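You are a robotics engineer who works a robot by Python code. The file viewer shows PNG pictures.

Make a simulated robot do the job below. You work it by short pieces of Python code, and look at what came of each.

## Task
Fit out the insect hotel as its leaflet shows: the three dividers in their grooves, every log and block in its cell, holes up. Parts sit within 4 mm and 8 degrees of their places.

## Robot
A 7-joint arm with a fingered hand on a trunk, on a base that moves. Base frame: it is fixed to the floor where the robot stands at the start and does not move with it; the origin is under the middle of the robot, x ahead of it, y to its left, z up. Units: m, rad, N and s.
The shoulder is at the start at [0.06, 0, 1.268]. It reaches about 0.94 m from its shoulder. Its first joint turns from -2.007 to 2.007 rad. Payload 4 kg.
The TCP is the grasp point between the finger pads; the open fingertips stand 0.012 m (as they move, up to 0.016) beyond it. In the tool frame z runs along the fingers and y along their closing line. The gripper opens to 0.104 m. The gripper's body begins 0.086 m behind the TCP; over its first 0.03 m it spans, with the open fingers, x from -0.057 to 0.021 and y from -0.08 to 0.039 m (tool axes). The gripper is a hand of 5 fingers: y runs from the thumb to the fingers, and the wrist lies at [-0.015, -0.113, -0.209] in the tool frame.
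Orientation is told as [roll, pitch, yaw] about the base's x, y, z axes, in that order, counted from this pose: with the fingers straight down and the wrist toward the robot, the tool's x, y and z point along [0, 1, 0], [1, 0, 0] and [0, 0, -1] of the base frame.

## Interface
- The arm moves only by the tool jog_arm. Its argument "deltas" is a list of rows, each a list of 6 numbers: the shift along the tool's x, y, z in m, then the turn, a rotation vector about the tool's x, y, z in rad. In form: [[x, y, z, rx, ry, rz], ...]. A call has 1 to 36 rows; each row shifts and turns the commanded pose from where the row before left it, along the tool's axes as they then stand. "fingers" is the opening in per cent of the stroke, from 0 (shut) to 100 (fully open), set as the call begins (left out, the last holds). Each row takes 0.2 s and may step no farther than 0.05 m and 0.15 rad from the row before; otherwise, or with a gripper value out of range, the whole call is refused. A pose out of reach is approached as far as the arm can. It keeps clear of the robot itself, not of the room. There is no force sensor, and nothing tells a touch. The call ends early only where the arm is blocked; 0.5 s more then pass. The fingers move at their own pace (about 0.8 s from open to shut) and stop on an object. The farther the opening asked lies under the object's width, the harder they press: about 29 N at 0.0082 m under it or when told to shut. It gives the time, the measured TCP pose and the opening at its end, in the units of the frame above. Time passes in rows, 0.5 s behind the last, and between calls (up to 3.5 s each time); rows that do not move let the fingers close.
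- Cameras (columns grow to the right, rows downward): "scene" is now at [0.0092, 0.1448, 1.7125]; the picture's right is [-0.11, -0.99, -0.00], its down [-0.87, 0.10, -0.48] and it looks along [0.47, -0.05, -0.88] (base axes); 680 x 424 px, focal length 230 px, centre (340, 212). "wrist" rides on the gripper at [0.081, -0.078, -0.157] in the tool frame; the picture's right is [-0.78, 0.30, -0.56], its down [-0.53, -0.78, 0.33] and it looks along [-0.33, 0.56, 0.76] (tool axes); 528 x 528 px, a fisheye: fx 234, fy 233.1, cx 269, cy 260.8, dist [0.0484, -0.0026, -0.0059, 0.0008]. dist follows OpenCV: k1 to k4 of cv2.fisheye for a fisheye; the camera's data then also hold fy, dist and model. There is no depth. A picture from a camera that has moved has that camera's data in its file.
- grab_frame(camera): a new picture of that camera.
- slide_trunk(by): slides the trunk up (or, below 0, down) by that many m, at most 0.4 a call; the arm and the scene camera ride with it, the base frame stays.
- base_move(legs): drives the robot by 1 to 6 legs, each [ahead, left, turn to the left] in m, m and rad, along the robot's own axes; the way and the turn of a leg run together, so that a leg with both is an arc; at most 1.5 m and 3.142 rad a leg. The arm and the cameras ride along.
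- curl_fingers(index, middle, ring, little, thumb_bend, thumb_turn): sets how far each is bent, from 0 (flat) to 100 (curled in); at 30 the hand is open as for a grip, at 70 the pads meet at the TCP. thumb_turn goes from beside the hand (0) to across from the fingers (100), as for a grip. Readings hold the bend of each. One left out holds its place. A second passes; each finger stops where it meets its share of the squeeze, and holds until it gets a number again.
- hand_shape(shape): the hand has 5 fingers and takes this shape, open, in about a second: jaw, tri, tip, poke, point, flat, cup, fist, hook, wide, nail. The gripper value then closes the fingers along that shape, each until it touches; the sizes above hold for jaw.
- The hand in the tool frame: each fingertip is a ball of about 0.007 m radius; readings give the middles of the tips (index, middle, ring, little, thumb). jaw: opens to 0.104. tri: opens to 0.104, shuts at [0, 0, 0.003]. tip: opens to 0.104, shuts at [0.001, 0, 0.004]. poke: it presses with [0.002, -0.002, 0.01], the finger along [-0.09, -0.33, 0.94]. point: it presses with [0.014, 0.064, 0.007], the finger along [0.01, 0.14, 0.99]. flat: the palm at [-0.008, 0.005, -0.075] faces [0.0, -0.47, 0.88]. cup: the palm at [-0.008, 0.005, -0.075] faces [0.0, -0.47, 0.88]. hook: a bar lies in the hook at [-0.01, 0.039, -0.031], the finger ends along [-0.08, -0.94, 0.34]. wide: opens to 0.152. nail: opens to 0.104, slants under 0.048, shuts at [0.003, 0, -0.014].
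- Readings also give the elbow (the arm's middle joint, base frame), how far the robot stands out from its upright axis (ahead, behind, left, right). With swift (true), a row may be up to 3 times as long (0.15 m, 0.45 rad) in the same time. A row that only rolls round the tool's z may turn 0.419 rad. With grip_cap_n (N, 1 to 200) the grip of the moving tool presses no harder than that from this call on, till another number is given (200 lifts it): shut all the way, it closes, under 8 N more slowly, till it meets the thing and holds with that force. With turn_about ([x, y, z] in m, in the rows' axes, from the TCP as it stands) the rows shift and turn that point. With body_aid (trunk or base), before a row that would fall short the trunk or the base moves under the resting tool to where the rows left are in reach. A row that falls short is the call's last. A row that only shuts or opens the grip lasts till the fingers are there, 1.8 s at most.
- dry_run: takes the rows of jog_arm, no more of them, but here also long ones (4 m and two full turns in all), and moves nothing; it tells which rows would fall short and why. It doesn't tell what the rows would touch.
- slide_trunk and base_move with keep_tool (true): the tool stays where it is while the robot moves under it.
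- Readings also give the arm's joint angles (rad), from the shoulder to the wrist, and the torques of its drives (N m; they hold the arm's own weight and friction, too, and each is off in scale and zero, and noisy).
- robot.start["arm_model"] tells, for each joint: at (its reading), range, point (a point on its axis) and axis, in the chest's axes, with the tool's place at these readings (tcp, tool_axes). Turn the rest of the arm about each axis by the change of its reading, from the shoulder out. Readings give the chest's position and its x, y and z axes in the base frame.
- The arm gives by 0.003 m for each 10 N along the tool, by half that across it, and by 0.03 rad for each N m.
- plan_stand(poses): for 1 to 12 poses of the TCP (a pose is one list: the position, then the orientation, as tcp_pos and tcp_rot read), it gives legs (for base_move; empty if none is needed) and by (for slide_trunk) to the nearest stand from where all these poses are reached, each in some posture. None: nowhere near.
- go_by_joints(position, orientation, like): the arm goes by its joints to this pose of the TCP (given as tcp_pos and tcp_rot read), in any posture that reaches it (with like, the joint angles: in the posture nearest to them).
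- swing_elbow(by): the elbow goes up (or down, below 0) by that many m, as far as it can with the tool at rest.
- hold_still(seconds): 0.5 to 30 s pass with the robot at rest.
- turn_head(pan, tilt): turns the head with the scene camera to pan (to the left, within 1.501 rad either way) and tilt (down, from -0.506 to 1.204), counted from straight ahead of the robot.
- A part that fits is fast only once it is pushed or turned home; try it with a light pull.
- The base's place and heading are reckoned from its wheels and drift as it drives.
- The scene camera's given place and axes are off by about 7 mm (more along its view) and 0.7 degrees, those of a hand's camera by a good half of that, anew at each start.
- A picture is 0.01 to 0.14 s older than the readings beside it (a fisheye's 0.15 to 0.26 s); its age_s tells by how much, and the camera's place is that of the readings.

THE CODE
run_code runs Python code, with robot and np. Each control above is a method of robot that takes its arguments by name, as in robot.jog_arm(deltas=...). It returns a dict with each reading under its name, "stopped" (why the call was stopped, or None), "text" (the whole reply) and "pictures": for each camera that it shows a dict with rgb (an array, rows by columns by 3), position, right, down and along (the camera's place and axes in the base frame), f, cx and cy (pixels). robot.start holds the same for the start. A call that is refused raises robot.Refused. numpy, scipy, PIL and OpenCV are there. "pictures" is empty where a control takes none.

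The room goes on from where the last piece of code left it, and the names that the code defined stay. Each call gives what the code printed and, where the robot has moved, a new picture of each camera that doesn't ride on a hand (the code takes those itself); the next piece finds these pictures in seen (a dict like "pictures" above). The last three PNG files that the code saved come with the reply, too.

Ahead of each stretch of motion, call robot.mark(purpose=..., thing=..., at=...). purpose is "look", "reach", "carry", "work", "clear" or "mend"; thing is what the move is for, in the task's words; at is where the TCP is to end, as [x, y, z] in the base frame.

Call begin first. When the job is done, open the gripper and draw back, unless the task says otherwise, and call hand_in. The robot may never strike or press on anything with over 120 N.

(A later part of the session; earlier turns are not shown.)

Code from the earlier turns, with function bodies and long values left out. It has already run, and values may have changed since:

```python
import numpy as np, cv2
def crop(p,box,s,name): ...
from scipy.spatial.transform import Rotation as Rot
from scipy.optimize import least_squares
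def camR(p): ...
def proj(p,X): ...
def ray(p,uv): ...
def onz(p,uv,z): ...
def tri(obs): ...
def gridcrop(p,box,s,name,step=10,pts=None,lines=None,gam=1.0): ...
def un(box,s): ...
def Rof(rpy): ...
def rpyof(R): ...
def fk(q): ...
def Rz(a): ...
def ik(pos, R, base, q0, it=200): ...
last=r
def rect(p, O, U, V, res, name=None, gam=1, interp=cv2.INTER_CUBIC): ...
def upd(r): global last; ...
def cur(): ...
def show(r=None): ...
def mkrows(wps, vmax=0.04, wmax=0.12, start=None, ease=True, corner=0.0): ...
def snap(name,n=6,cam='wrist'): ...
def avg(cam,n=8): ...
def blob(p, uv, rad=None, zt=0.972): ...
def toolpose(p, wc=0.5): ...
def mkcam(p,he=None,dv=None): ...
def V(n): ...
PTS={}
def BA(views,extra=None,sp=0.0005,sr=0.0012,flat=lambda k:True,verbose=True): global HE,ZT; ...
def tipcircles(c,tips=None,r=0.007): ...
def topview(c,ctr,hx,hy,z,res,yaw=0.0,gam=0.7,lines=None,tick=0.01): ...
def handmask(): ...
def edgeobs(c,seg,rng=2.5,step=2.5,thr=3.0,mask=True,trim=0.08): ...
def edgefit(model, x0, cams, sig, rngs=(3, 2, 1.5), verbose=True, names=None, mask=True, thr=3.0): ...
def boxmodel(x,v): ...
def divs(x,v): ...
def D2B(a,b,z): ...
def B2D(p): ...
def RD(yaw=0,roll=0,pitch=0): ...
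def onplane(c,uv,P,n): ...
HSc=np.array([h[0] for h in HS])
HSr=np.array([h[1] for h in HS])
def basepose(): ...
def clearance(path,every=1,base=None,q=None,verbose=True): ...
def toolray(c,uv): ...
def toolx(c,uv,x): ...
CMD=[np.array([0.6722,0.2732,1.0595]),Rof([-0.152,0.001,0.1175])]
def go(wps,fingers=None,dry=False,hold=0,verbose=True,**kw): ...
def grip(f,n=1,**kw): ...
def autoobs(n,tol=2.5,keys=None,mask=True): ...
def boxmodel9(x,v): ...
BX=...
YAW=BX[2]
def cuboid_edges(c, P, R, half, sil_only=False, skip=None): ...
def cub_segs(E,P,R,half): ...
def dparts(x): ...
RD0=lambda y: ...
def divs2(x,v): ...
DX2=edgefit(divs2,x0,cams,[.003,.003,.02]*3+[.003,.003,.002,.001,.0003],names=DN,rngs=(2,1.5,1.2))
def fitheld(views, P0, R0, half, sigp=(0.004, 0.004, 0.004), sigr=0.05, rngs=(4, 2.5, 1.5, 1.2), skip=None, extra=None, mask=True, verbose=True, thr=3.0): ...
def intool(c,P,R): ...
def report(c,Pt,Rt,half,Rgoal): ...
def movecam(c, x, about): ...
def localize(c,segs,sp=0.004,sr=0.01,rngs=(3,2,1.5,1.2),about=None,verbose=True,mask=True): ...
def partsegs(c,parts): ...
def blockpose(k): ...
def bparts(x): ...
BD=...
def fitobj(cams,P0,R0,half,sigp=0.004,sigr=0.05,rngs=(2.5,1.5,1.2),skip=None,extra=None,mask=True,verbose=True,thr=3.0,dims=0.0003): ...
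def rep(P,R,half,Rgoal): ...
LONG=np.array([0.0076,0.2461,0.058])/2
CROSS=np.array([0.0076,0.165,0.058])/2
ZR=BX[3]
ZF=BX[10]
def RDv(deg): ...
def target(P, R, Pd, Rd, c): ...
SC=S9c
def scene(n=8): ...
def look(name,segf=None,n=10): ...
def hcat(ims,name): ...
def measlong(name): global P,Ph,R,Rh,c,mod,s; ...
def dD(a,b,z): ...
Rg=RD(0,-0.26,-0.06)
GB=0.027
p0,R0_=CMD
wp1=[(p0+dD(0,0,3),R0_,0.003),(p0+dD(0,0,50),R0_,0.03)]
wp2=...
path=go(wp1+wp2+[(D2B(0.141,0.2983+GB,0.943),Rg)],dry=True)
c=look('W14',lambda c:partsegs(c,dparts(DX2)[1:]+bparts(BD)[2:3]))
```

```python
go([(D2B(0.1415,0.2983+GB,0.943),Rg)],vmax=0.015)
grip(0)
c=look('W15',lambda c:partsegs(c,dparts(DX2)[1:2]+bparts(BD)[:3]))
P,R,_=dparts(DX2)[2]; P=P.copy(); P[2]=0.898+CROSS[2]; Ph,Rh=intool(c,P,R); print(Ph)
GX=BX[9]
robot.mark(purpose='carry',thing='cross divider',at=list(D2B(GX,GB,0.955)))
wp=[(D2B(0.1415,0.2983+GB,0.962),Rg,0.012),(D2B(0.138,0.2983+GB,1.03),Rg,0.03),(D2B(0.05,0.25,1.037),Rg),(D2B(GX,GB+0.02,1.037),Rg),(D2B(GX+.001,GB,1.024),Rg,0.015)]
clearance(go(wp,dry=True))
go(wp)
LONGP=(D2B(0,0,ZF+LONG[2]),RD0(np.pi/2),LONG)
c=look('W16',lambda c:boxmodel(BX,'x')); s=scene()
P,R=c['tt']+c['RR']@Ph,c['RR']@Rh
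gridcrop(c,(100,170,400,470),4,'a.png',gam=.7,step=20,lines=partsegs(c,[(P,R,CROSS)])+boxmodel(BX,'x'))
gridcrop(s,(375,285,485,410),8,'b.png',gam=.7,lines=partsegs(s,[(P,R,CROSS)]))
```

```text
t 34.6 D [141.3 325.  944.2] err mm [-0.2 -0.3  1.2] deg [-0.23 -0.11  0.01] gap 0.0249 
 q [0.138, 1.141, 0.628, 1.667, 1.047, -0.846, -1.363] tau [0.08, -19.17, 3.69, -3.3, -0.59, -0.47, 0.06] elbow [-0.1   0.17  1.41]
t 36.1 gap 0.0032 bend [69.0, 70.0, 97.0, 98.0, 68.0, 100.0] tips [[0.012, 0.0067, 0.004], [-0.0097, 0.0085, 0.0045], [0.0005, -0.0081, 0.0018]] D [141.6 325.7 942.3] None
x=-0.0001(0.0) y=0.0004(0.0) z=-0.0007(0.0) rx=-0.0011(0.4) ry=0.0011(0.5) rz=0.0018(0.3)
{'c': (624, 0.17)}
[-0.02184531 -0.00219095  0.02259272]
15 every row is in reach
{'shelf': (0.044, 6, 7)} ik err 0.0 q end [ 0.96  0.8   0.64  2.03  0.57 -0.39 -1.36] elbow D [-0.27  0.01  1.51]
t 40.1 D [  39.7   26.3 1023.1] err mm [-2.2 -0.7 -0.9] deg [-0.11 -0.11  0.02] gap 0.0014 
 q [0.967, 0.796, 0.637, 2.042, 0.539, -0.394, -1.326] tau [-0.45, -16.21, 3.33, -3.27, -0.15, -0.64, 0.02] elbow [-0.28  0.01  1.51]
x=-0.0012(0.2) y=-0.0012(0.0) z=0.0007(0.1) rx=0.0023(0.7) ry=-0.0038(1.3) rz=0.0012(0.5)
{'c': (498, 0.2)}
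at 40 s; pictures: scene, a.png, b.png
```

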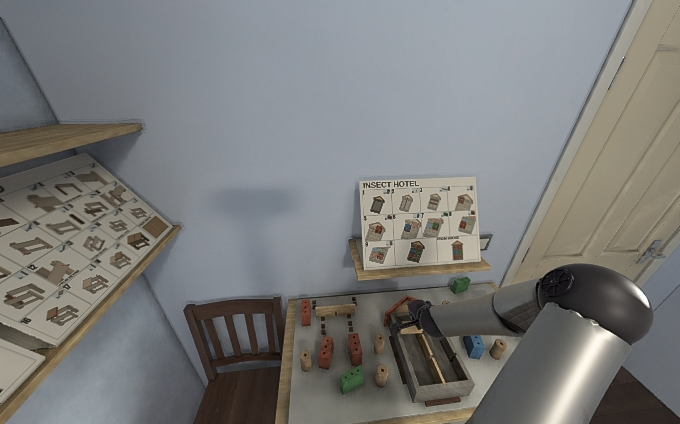

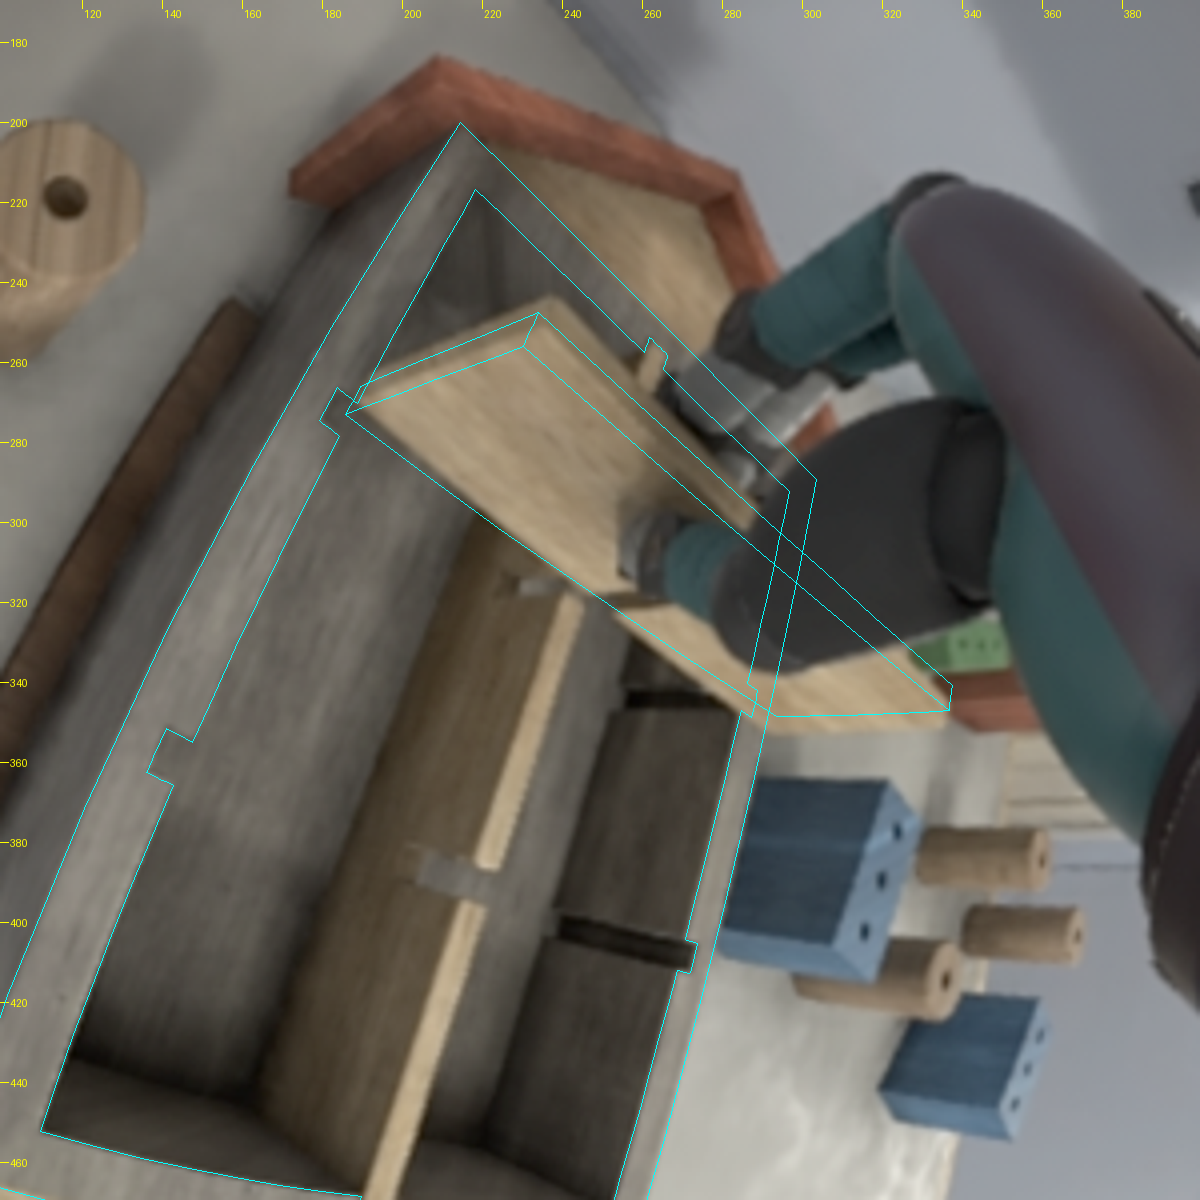

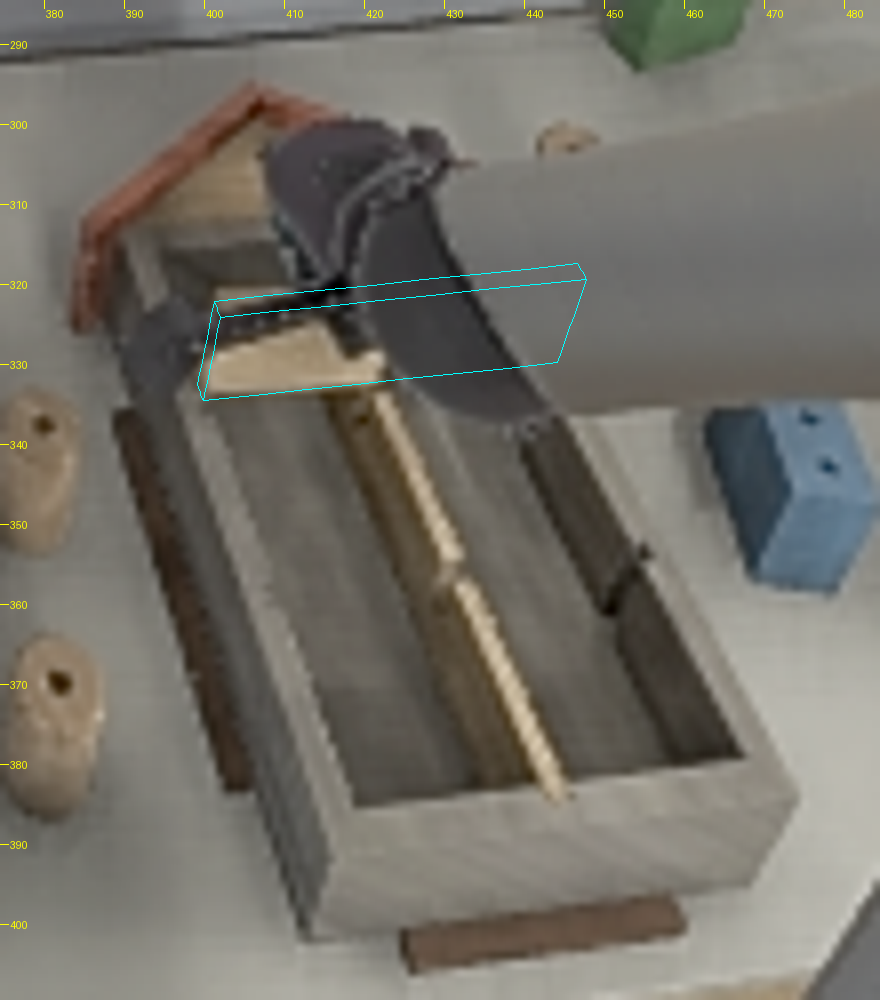

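```python
_eo=edgeobs
def edgeobs(c,seg,rng=2.5,step=2.5,thr=3.0,mask=True,trim=0.08):
    if c.get('model')!='fisheye': step=1.5
    o=_eo(c,seg,rng,step,thr,mask if 'mask' not in c else False,trim)
    if 'mask' in c: o=[e for e in o if not c['mask'][int(round(e[1][1])),int(round(e[1][0]))]]
    return o
def armmask(s):
    p,R=cur(); m=np.zeros(s['rgb'].shape[:2],np.uint8); wr=p+R@[-0.015,-0.113,-0.209]; el=np.array(last['elbow']); b=basepose(); sh=np.array([b[0],b[1],b[3]])+Rz(b[2])@[0.06,0,0]
    C=np.r_[HSc@R.T+p,np.linspace(wr,el,40),np.linspace(el,sh,40),[p+R@np.array(t) for t in last['fingertips']],np.linspace(p+R@[0.081,-0.078,-0.157],p+R@[0.02,-0.07,-0.15],8)]
    rr=np.r_[HSr*.95,np.linspace(0.04,0.05,40),np.full(40,0.058),np.full(5,0.012),np.full(8,0.011)]
    for X,r in zip(C,rr):
        d=(X-s['position'])@s['along']
        if d<0.1: continue
        u,v=proj(s,X)[0]; cv2.circle(m,(int(round(u)),int(round(v))),int(round(r*s['f']/d*np.linalg.norm(X-s['position'])/d)),1,-1)
    return m
def scene(n=8):
    s=avg('scene',n); q=dict(SC); q['rgb']=s['rgb']; q['mask']=armmask(q); return q
s=scene()
A=un((100,170),4)
# start from hand-picked corners
def pnp(c,corr,P0,R0,sp=0.01,sr=0.1):
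    def f(x):
        R=Rot.from_rotvec(x[3:]).as_matrix()@R0
        return np.r_[np.concatenate([proj(c,P0+x[:3]+R@np.array(X))[0]-uv for X,uv in corr])/0.7,x[:3]/sp,x[3:]/sr]
    x=least_squares(f,np.zeros(6),x_scale=0.01).x; print('pnp res',f(x)[:-6].round(1))
    return P0+x[:3],Rot.from_rotvec(x[3:]).as_matrix()@R0
h=CROSS
P,R=pnp(c,[(h*[1,1,1],A(553,294)),(h*[-1,1,-1],A(352,408)),(h*[-1,-1,-1],A(772,733)),(h*[-1,-1,1],A(945,725))],c['tt']+c['RR']@Ph,c['RR']@Rh,sp=0.002)
def slotedges(v,h):
    if v!='W': return []
    g=0.0047; return [((-h[0],-g,-h[2]),(-h[0],-g,0)),((-h[0],g,-h[2]),(-h[0],g,0))]
P,R,mod=fitobj({'W':c,'S':s},P,R,CROSS,rngs=(3,2,1.5,1.2),sigp=0.002); rep(P,R,CROSS,RD0(0)); print(intool(c,P,R)[0])
gridcrop(c,(160,220,360,380),6.5,'a.png',gam=.7,step=20,lines=mod('W'))
s2=dict(s); s2['rgb']=np.where(s['mask'][...,None]>0,s['rgb']//2+[60,0,0],s['rgb']).astype(np.uint8)
gridcrop(s2,(375,285,485,360),10,'b.png',gam=.7,lines=mod('S'))
```

```text
pnp res [-0.1  0.6 -0.  -0.7 -0.4  0.6  0.5 -0.7]
a=0.0004(0.4) b=-0.0002(0.6) z=0.0004(0.7) ra=0.0047(3.5) rb=-0.0119(5.1) rz=-0.0052(2.8) h0=0.0002(0.1) h1=0.0001(0.3) h2=-0.0001(0.3)
{'W': (103, 0.12), 'S': (14, 0.25)}
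centre D [ 3.99000e+01 -4.80000e-01  1.00671e+03] rot err deg (a,b,z) [ 0.79  2.16 -3.17]
  end -1 bottom [34.24, -82.42, 976.68] top [36.4, -83.28, 1034.64]
  end 1 bottom [43.39, 82.31, 978.78] top [45.55, 81.45, 1036.73]
[-0.02255087 -0.00235887  0.02245845]
at 40 s; pictures: a.png, b.png
```

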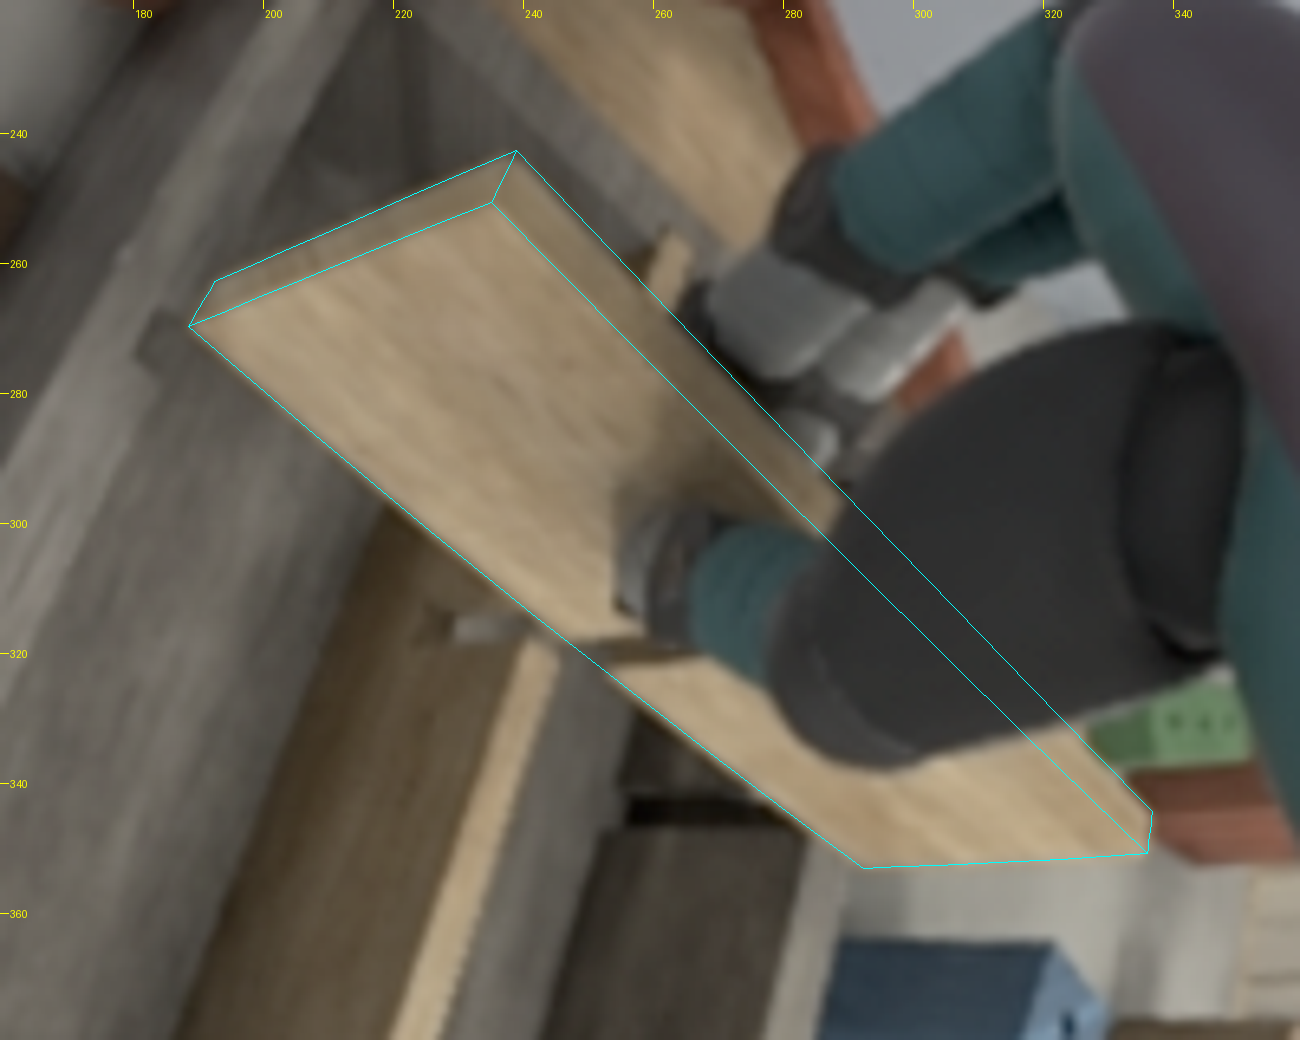

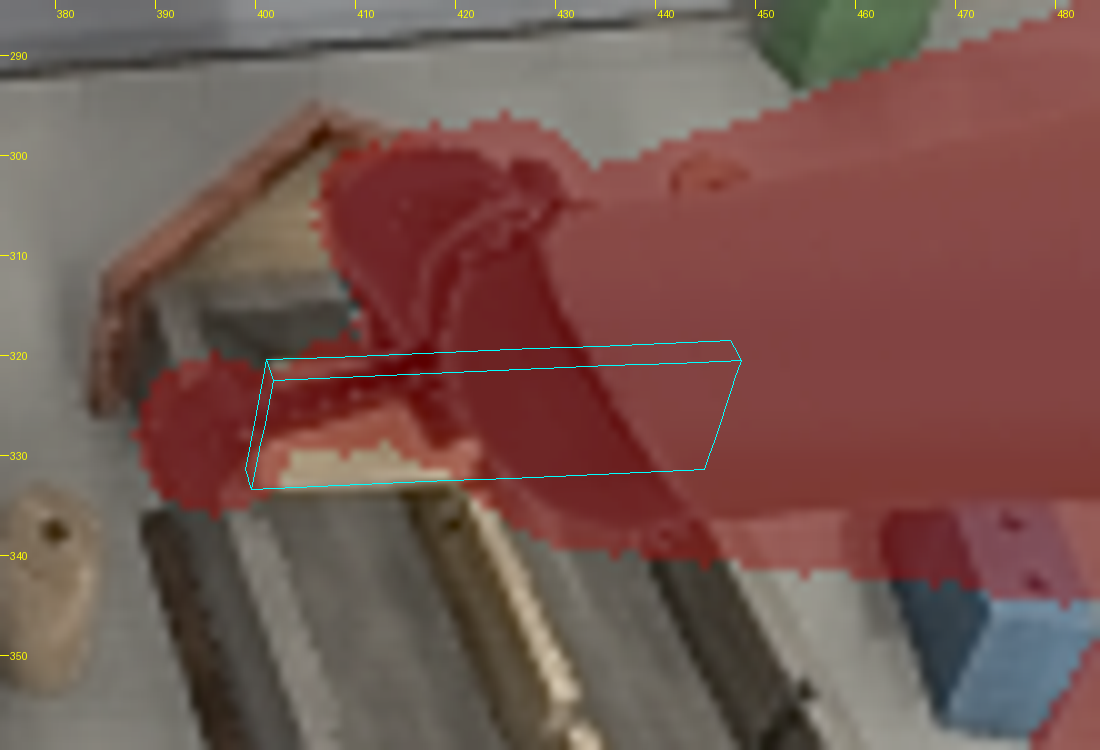

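```python
Ph,Rh=intool(c,P,R); AG=GX
Rd=RDv([0.5,0,0])@RD0(0); Pd=D2B(AG,0,ZR+0.002+CROSS[2])
go([target(P,R,Pd,Rd,c)],vmax=0.004,wmax=0.025)
def clipz(segs,zmin):
    out=[]
    for a,b in segs:
        if a[2]<zmin and b[2]<zmin: continue
        if a[2]<zmin: a=a+(b-a)*(zmin-a[2])/(b[2]-a[2])
        if b[2]<zmin: b=b+(a-b)*(zmin-b[2])/(a[2]-b[2])
        out.append([a,b])
    return out
def meascross(name,pics=True):
    global c,s,P,R,mod,Ph,Rh
    c=look(name,lambda c:boxmodel(BX,'x')); s=scene()
    P,R,mod=fitobj({'W':c,'S':s},c['tt']+c['RR']@Ph,c['RR']@Rh,CROSS,sigp=0.0012,rngs=(3,2,1.5,1.2)); rep(P,R,CROSS,RD0(0)); Ph,Rh=intool(c,P,R); print('in tool',Ph.round(4),'tool D',(B2D(c['tt'])*1e3).round(2),'cmd',(B2D(CMD[0])*1e3).round(2))
    def around(X,h=20): 
        u,v=proj(c,X)[0]; return (int(u-h),int(v-h),int(u+h),int(v+h))
    bs=[around(D2B(AG,b,ZR)) for b in(0.08,0,-0.08)]
    if pics:
        hcat([gridcrop(c,b,11,'t.png',gam=.6,lines=mod('W')+boxmodel(BX,'x')) for b in bs],'a.png')
        hcat([gridcrop(c,b,11,'t.png',gam=.6) for b in bs],'b.png')
meascross('W17')
```

```text
t 41.5 D [  38.4   26.8 1015.7] err mm [-2.4 -0.8  0.4] deg [-0.16 -0.13  0.03] gap 0.0014 
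 q [1.049, 0.859, 0.7, 2.059, 0.396, -0.428, -1.309] tau [0.47, -15.21, 4.14, -3.07, -0.32, -0.69, 0.06] elbow [-0.28 -0.01  1.5 ]
x=-0.0004(0.1) y=-0.0016(0.0) z=0.0008(0.1) rx=0.0022(0.7) ry=-0.0076(1.2) rz=0.0046(0.5)
{'c': (508, 0.2)}
a=0.0000(0.4) b=-0.0001(0.5) z=0.0001(0.6) ra=-0.0044(3.9) rb=0.0016(6.0) rz=0.0101(3.1) h0=0.0002(0.1) h1=0.0000(0.3) h2=-0.0003(0.3)
{'W': (99, 0.12), 'S': (12, 0.32)}
centre D [ 40.32   1.42 999.28] rot err deg (a,b,z) [0.32 0.38 0.49]
  end -1 bottom [40.84, -80.91, 969.82] top [41.22, -81.24, 1027.82]
  end 1 bottom [39.43, 84.08, 970.75] top [39.81, 83.76, 1028.75]
in tool [-0.0227 -0.0023  0.0224] tool D [  39.74   29.22 1014.99] cmd [  40.82   27.59 1015.25]
at 42 s; pictures: scene, a.png, b.png
```

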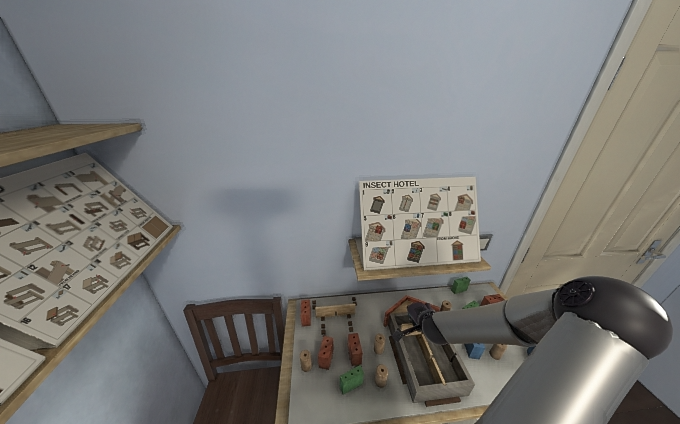

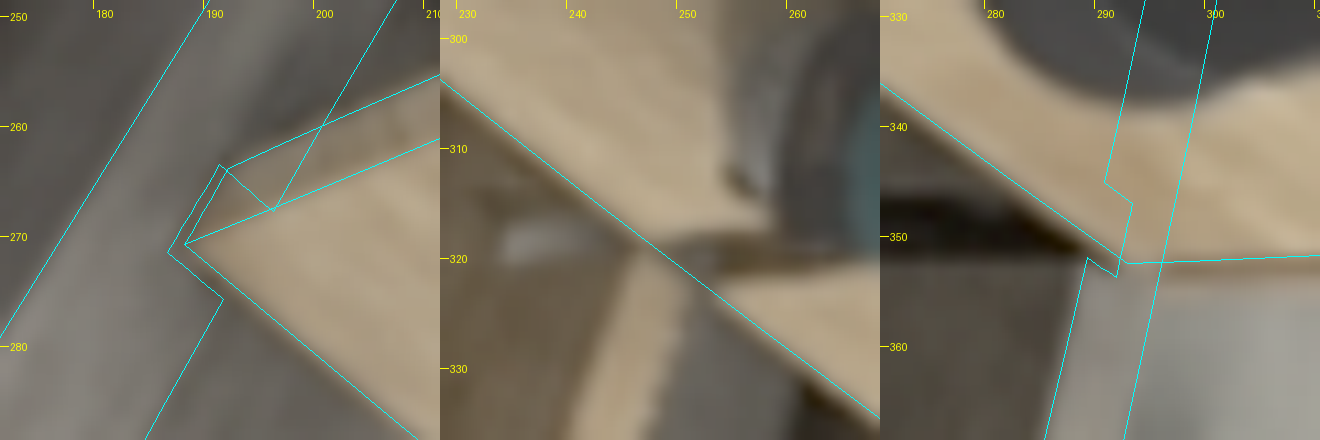

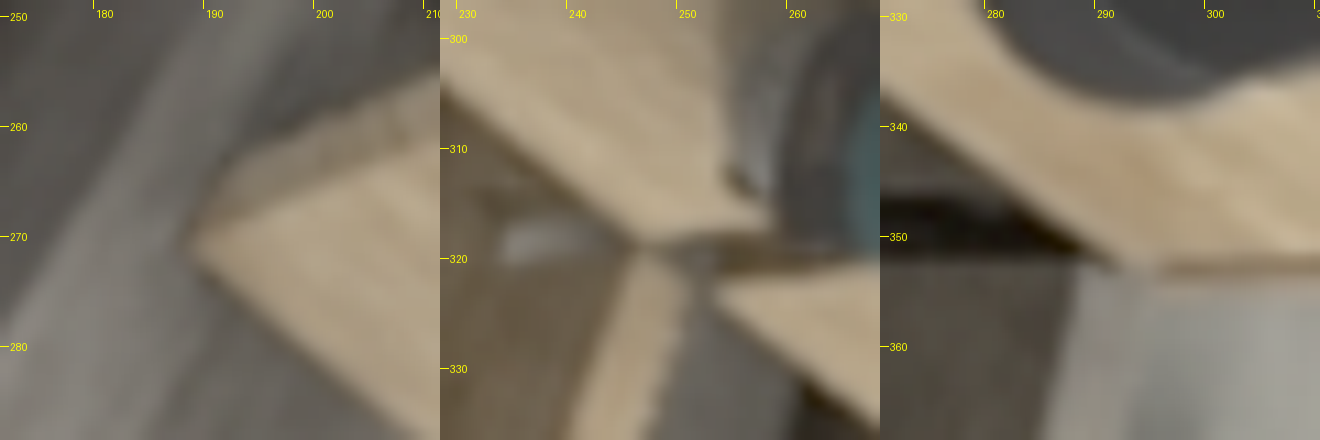

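```python
def occluded(cpos,X,occ,eps=0.0012):
    X=np.atleast_2d(X); d=X-cpos; L=np.linalg.norm(d,axis=1); hit=np.zeros(len(X),bool)
    for o in occ:
        P,R,h=o[:3]; o_=(cpos-P)@R; dd=d@R
        if len(o)>3:  # cylinder
            a=dd[:,0]**2+dd[:,1]**2; b=o_[0]*dd[:,0]+o_[1]*dd[:,1]; cc=o_[0]**2+o_[1]**2-(h[0]-0.0004)**2; D=b*b-a*cc; sq=np.sqrt(np.maximum(D,0))
            t0,t1=(-b-sq)/a,(-b+sq)/a; za,zb=(-h[2]+.0004-o_[2])/dd[:,2],(h[2]-.0004-o_[2])/dd[:,2]
            tn=np.maximum(t0,np.minimum(za,zb)); tf=np.minimum(t1,np.maximum(za,zb)); hit|=(D>0)&(tn<tf)&(tn<1-eps/L)&(tf>0)
        else:
            hh=h-0.0004; dd=np.where(abs(dd)<1e-12,1e-12,dd); ta,tb=(-hh-o_)/dd,(hh-o_)/dd
            tn=np.minimum(ta,tb).max(1); tf=np.maximum(ta,tb).min(1); hit|=(tn<tf)&(tn<1-eps/L)&(tf>0)
    return hit
_eo2=edgeobs
def edgeobs(c,seg,rng=2.5,step=2.5,thr=3.0,mask=True,trim=0.08):
    a,b=np.array(seg[0],float),np.array(seg[1],float)
    o=_eo2(c,seg,rng,step,thr,mask,trim)
    if o and c.get('occ'):
        t=np.array([e[0] for e in o]); X=a+t[:,None]*(b-a); hid=occluded(c['position'],X,c['occ'])
        o=[e for e,h_ in zip(o,hid) if not h_]
    return o
def walls():
    hx,hy,w=BX[4],BX[5],BX[6]; zc=(BX[3]+BX[11])/2; hz=(BX[3]-BX[11])/2
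    return [(D2B(s*(hx+w/2),0,zc),RD0(0),np.array([w/2,hy+w,hz])) for s in(-1,1)]+[(D2B(0,s*(hy+w/2),zc),RD0(0),np.array([hx+w,w/2,hz])) for s in(-1,1)]
def cylsegs(c,P,R,h,top=True,bottom=True,n=20):
    r=h[0]; S=[]; o=(c['position']-P)@R; an=np.linspace(0,2*np.pi,n+1); rr=r*(1+(np.pi/n)**2/3)
    ring=lambda z,a:P+R@np.array([rr*np.cos(a),rr*np.sin(a),z])
    if top: S+=[[ring(h[2],a),ring(h[2],b)] for a,b in zip(an[:-1],an[1:])]
    d=np.hypot(o[0],o[1]); ph=np.arctan2(o[1],o[0]); al=np.arccos(min(1,r/max(d,1e-9)))
    for s in(-1,1):
        e=np.array([r*np.cos(ph+s*al),r*np.sin(ph+s*al),0]); S.append([P+R@(e+[0,0,-h[2]+0.002]),P+R@(e+[0,0,h[2]])])
    if bottom:
        an=np.linspace(ph-al,ph+al,9); S+=[[ring(-h[2],a),ring(-h[2],b)] for a,b in zip(an[:-1],an[1:])]
    return S
def objsegs(c,o,bottom=False):
    if len(o)>3: return cylsegs(c,*o[:3],bottom=bottom)
    return cub_segs(cuboid_edges(c,*o,skip=None if bottom else (lambda ax,a,b:ax!=2 and a[2]<0)),*o)
# log size
cams={n:V(n) for n in('W3','W4','W8')}
def logs_(x): return [(np.r_[PTS[k][:2],x[2]-0.0345],np.eye(3),np.array([x[0],x[0],0.0345]),'cyl') for k in('logA','logB','logG')]
LR=edgefit(lambda x,v:[s for o in logs_(x) for s in cylsegs(cams[v],*o[:3],bottom=False)],[0.017,0,ZT],cams,[.002,1,.002],names=['r','_','zt'],rngs=(2,1.5,1.2))
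RED=np.array([0.072,0.0356,0.069])/2; GRN=np.array([0.072,0.0233,0.069])/2; LOGH=np.array([LR[0],LR[0],0.0345]); ZTOP=0.9675
WORLD={}
for k in('r1','r2','r3','g1','b1'):
    Pp,y=blockpose(k); WORLD[k]=(np.r_[Pp[:2],ZTOP-0.0345],Rz(y),GRN if k[0]=='g' else RED)
for k in('logA','logB','logG','logC','logD','logE'): WORLD[k]=(np.r_[PTS[k][:2],ZTOP-0.0345],np.eye(3),LOGH,'cyl')
WORLD['c2']=(D2B(DX2[3],DX2[4],0.898+CROSS[2]),RD0(DX2[5]),CROSS)
WORLD['long']=LONGP
LOOSE={'long','b1','logC','logD','logE'}   # known too roughly to localise on
def rimsegs():
    S=boxmodel(BX,'x'); 
    o=(D2B(0,0,(BX[3]+BX[11])/2),RD0(0),np.array([BX[4]+BX[6],BX[5]+BX[6],(BX[3]-BX[11])/2]))
    return S+[[o[0]+o[1]@(o[2]*[-1,s,-1]),o[0]+o[1]@(o[2]*[-1,s,1])] for s in(-1,1)]
def staticsegs(c,rad=0.3,box=True):
    S=rimsegs() if box else []
    for k,o in WORLD.items():
        if k not in LOOSE and np.linalg.norm(o[0][:2]-c['tt'][:2])<rad: S+=objsegs(c,o)
    return S
def loc(name,held=None,rad=0.3,box=True,sp=0.0012,sr=0.0015,rngs=(2.5,1.5,1.2)):
    c=V(name); c['occ']=walls()+list(WORLD.values())
    if held is not None:
        Ph,Rh,h=held[:3]; c['occ']=c['occ']+[(c['tt']+c['RR']@Ph,c['RR']@Rh,h+0.003)+tuple(held[3:])]
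    q=localize(c,staticsegs(c,rad,box),sp=sp,sr=sr,rngs=rngs,about=c['tt']); q['occ']=walls()+list(WORLD.values()); return q
c=loc('W17',(Ph,Rh,CROSS))
P,R,mod=fitobj({'W':c,'S':s},c['tt']+c['RR']@Ph,c['RR']@Rh,CROSS,sigp=0.0012,rngs=(3,2,1.5,1.2)); rep(P,R,CROSS,RD0(0))
gridcrop(c,(0,150,380,528),3.4,'a.png',gam=.6,step=20,lines=staticsegs(c)+objsegs(c,WORLD['long'])+objsegs(c,WORLD['b1']))
```

```text
r=0.0175(0.0) _=0.0000(1000.0) zt=0.9673(0.1)
{'W3': (110, 0.46), 'W4': (153, 0.42), 'W8': (194, 0.3)}
x=-0.0002(0.1) y=-0.0017(0.0) z=0.0007(0.0) rx=0.0018(0.3) ry=-0.0065(0.6) rz=0.0037(0.2)
{'c': (663, 0.22)}
a=0.0000(0.4) b=-0.0000(0.5) z=-0.0000(0.6) ra=-0.0000(3.8) rb=0.0001(6.0) rz=-0.0001(3.0) h0=0.0002(0.1) h1=0.0000(0.3) h2=-0.0003(0.3)
{'W': (99, 0.12), 'S': (12, 0.28)}
centre D [ 40.23   1.47 999.34] rot err deg (a,b,z) [0.33 0.32 0.53]
  end -1 bottom [40.84, -80.86, 969.86] top [41.16, -81.19, 1027.86]
  end 1 bottom [39.3, 84.13, 970.82] top [39.63, 83.8, 1028.82]
at 42 s; pictures: a.png
```

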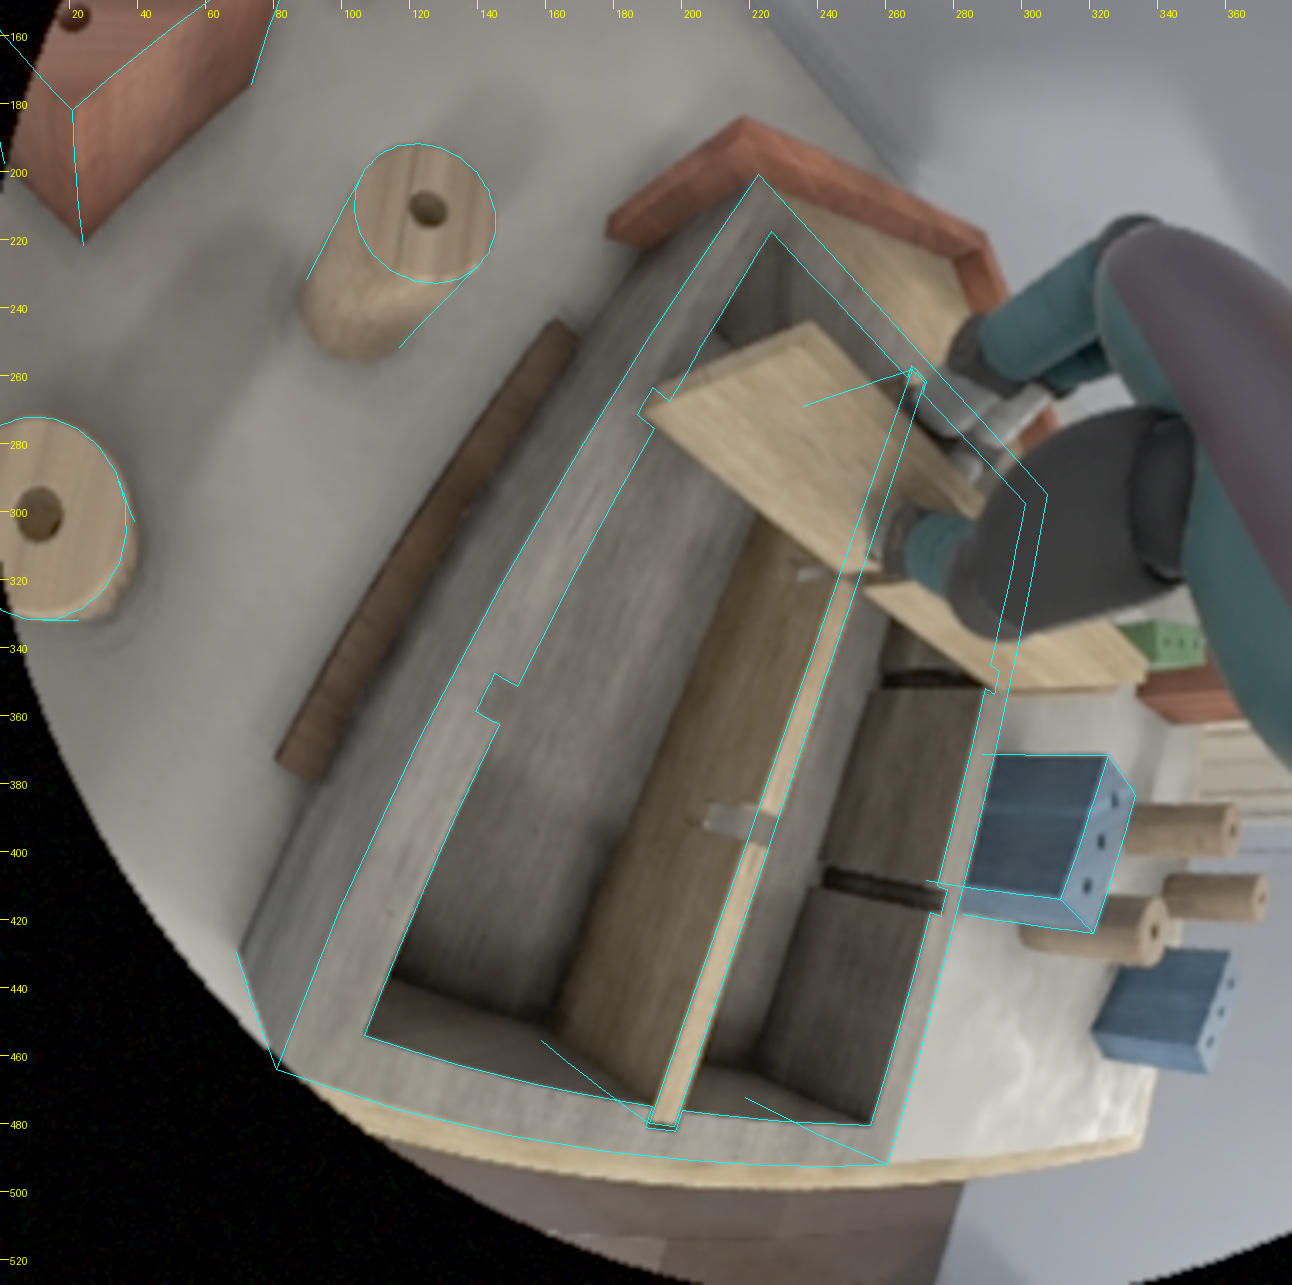

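```python
Ph,Rh=intool(c,P,R)
def meascross(name,pics=True):
    global c,s,P,R,mod,Ph,Rh
    snap(name,10); c=loc(name,(Ph,Rh,CROSS)); s=scene()
    P,R,mod=fitobj({'W':c,'S':s},c['tt']+c['RR']@Ph,c['RR']@Rh,CROSS,sigp=0.0012,rngs=(3,2,1.5,1.2)); rep(P,R,CROSS,RD0(0)); Ph,Rh=intool(c,P,R); print('in tool',Ph.round(4),'tool D',(B2D(c['tt'])*1e3).round(2),'cmd',(B2D(CMD[0])*1e3).round(2))
    def around(X,h=20): 
        u,v=proj(c,X)[0]; return (int(u-h),int(v-h),int(u+h),int(v+h))
    bs=[around(D2B(AG,b,ZR)) for b in(0.08,0,-0.08)]
    if pics:
        hcat([gridcrop(c,b,11,'t.png',gam=.6,lines=mod('W')+boxmodel(BX,'x')) for b in bs],'a.png')
        hcat([gridcrop(c,b,11,'t.png',gam=.6) for b in bs],'b.png')
Rd=RDv([0.3,0.2,0])@RD0(0); Pd=D2B(AG,0,ZR+0.001+CROSS[2])
go([target(P,R,Pd,Rd,c)],vmax=0.002,wmax=0.01)
meascross('W18')
```

```text
t 42.3 D [  39.9   25.8 1014.2] err mm [-1.8 -0.3  1.2] deg [ 0.1  -0.01  0.07] gap 0.0014 
 q [1.044, 0.864, 0.695, 2.053, 0.4, -0.431, -1.307] tau [0.52, -15.51, 3.79, -2.89, -0.36, -0.53, -0.01] elbow [-0.28 -0.01  1.49]
x=0.0002(0.1) y=-0.0028(0.0) z=-0.0002(0.0) rx=0.0020(0.3) ry=-0.0042(0.6) rz=-0.0008(0.2)
{'c': (669, 0.22)}
a=-0.0000(0.4) b=0.0000(0.5) z=-0.0000(0.6) ra=0.0003(3.7) rb=-0.0008(5.8) rz=-0.0001(2.9) h0=0.0002(0.1) h1=0.0000(0.3) h2=-0.0002(0.3)
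{'W': (99, 0.1), 'S': (11, 0.27)}
centre D [4.0850e+01 8.6000e-01 9.9785e+02] rot err deg (a,b,z) [0.4  0.12 0.3 ]
  end -1 bottom [41.21, -81.43, 968.26] top [41.33, -81.84, 1026.26]
  end 1 bottom [40.36, 83.56, 969.43] top [40.48, 83.15, 1027.43]
in tool [-0.0227 -0.0023  0.0224] tool D [  40.26   28.67 1013.65] cmd [  41.74   26.13 1012.98]
at 42 s; pictures: scene, a.png, b.png
```

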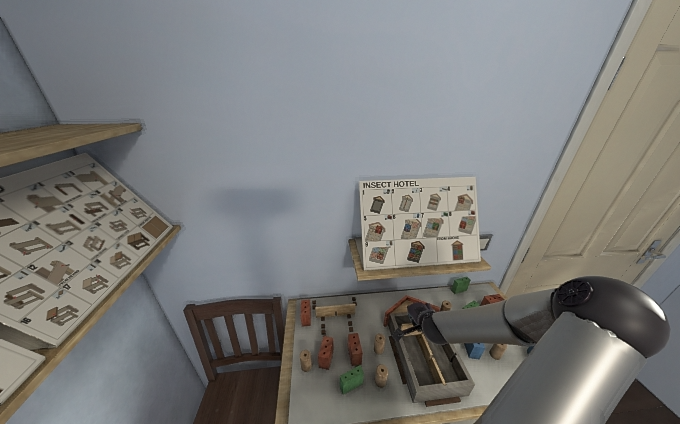

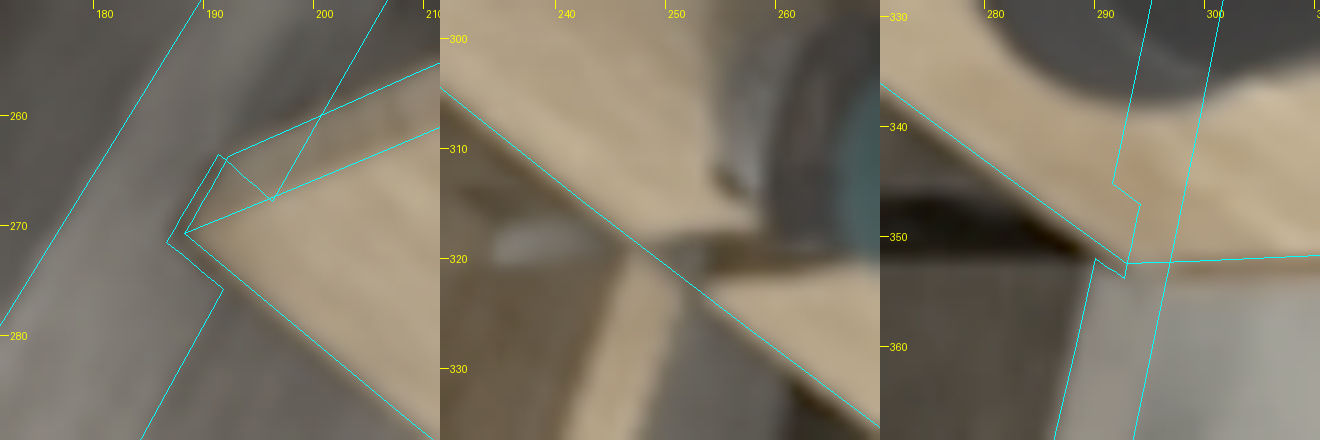

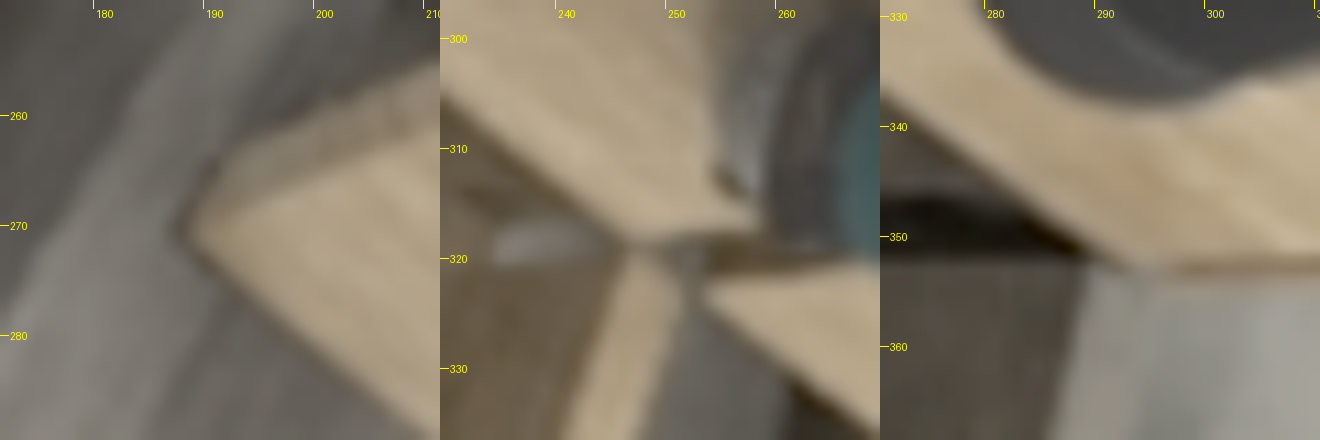

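```python
p0,R0_=CMD; R1=RDv([0,0,-0.25])@R0_
go([(p0+dD(0.2,-1.1,-0.3),R1,0.0012),(p0+dD(0.2,-1.1,-8),R1,0.002)],ease=False)
meascross('W19')
```

```text
t 43.6 D [  39.5   26.6 1006.3] err mm [-2.4  1.6  1.3] deg [ 0.05 -0.18  0.09] gap 0.0015 
 q [1.044, 0.892, 0.695, 2.053, 0.38, -0.459, -1.3] tau [1.28, -15.47, 2.89, -2.85, -0.26, -0.96, 0.0] elbow [-0.28 -0.02  1.48]
x=-0.0014(0.1) y=-0.0015(0.0) z=-0.0002(0.0) rx=0.0014(0.3) ry=-0.0030(0.6) rz=0.0003(0.2)
{'c': (667, 0.21)}
a=-0.0007(0.6) b=0.0002(0.6) z=0.0024(0.9) ra=-0.0421(4.6) rb=0.0029(7.9) rz=0.0137(3.9) h0=-0.0001(0.1) h1=0.0002(0.3) h2=-0.0003(0.4)
{'W': (101, 0.17), 'S': (12, 0.4)}
centre D [ 4.1030e+01 -3.0000e-02  9.9327e+02] rot err deg (a,b,z) [-2.06  0.01  0.68]
  end -1 bottom [42.01, -83.51, 967.26] top [42.02, -81.42, 1025.22]
  end 1 bottom [40.04, 81.37, 961.32] top [40.04, 83.46, 1019.28]
in tool [-0.0231 -0.0027  0.02  ] tool D [  41.23   27.61 1006.62] cmd [  41.94   25.03 1004.98]
at 44 s; pictures: scene, a.png, b.png
```

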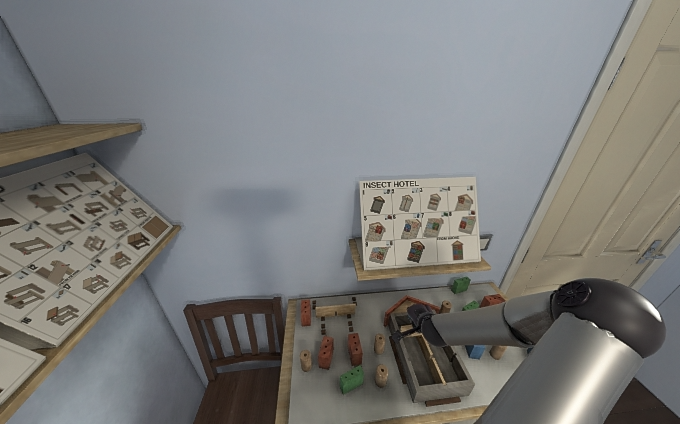

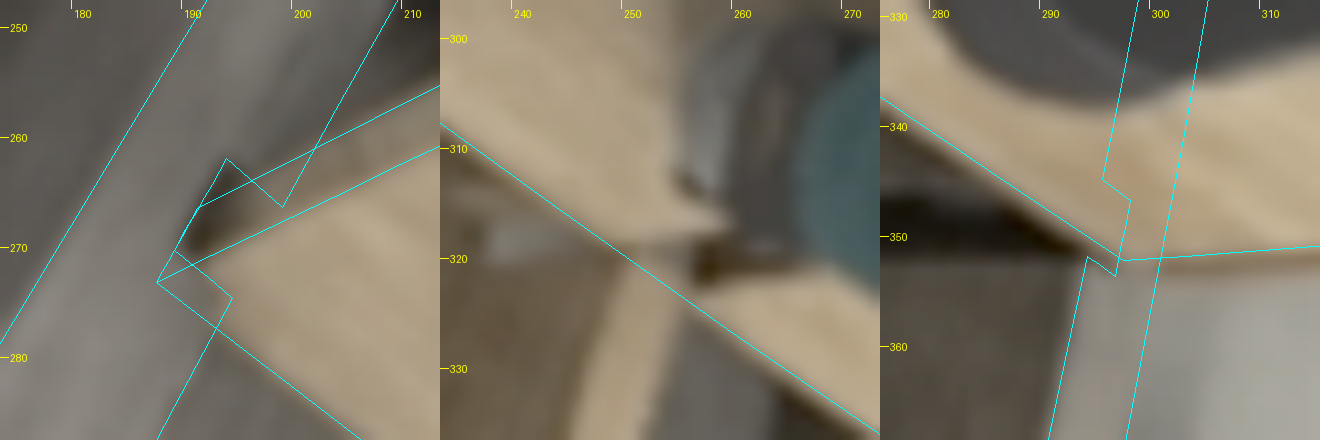

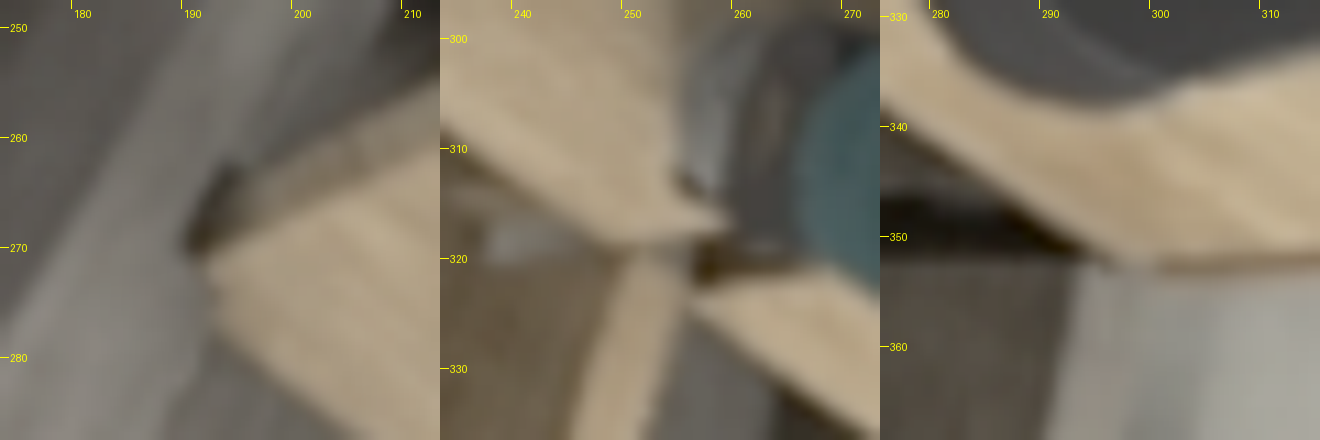

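```python
robot.mark(purpose='work',thing='cross divider',at=list(D2B(GX,GB,0.955)))
p0,R0_=CMD
go([(p0+dD(-0.4,1.7,1.5),RDv([0,0,-0.7])@R0_,0.0015)],ease=False)
meascross('W20')
```

```text
t 44.3 D [  39.8   26.7 1006.2] err mm [-1.7 -0.1 -0.3] deg [-0.18 -0.13  0.14] gap 0.0015 
 q [1.035, 0.887, 0.689, 2.054, 0.394, -0.466, -1.297] tau [0.65, -16.16, 4.18, -2.62, -0.3, -0.49, 0.02] elbow [-0.28 -0.02  1.49]
x=-0.0010(0.1) y=-0.0020(0.0) z=0.0008(0.0) rx=0.0005(0.3) ry=-0.0027(0.6) rz=-0.0004(0.2)
{'c': (669, 0.22)}
a=0.0006(0.5) b=-0.0003(0.5) z=-0.0003(0.7) ra=-0.0056(4.0) rb=-0.0017(6.1) rz=0.0094(3.1) h0=0.0001(0.1) h1=0.0001(0.3) h2=-0.0003(0.3)
{'W': (98, 0.15), 'S': (13, 0.43)}
centre D [4.1120e+01 1.7000e-01 9.9227e+02] rot err deg (a,b,z) [-2.47 -0.04  0.68]
  end -1 bottom [42.13, -83.5, 966.85] top [42.08, -81.0, 1024.8]
  end 1 bottom [40.17, 81.34, 959.74] top [40.11, 83.84, 1017.69]
in tool [-0.0233 -0.0021  0.0204] tool D [  40.98   28.11 1005.84] cmd [  41.54   26.73 1006.48]
at 44 s; pictures: scene, a.png, b.png
```

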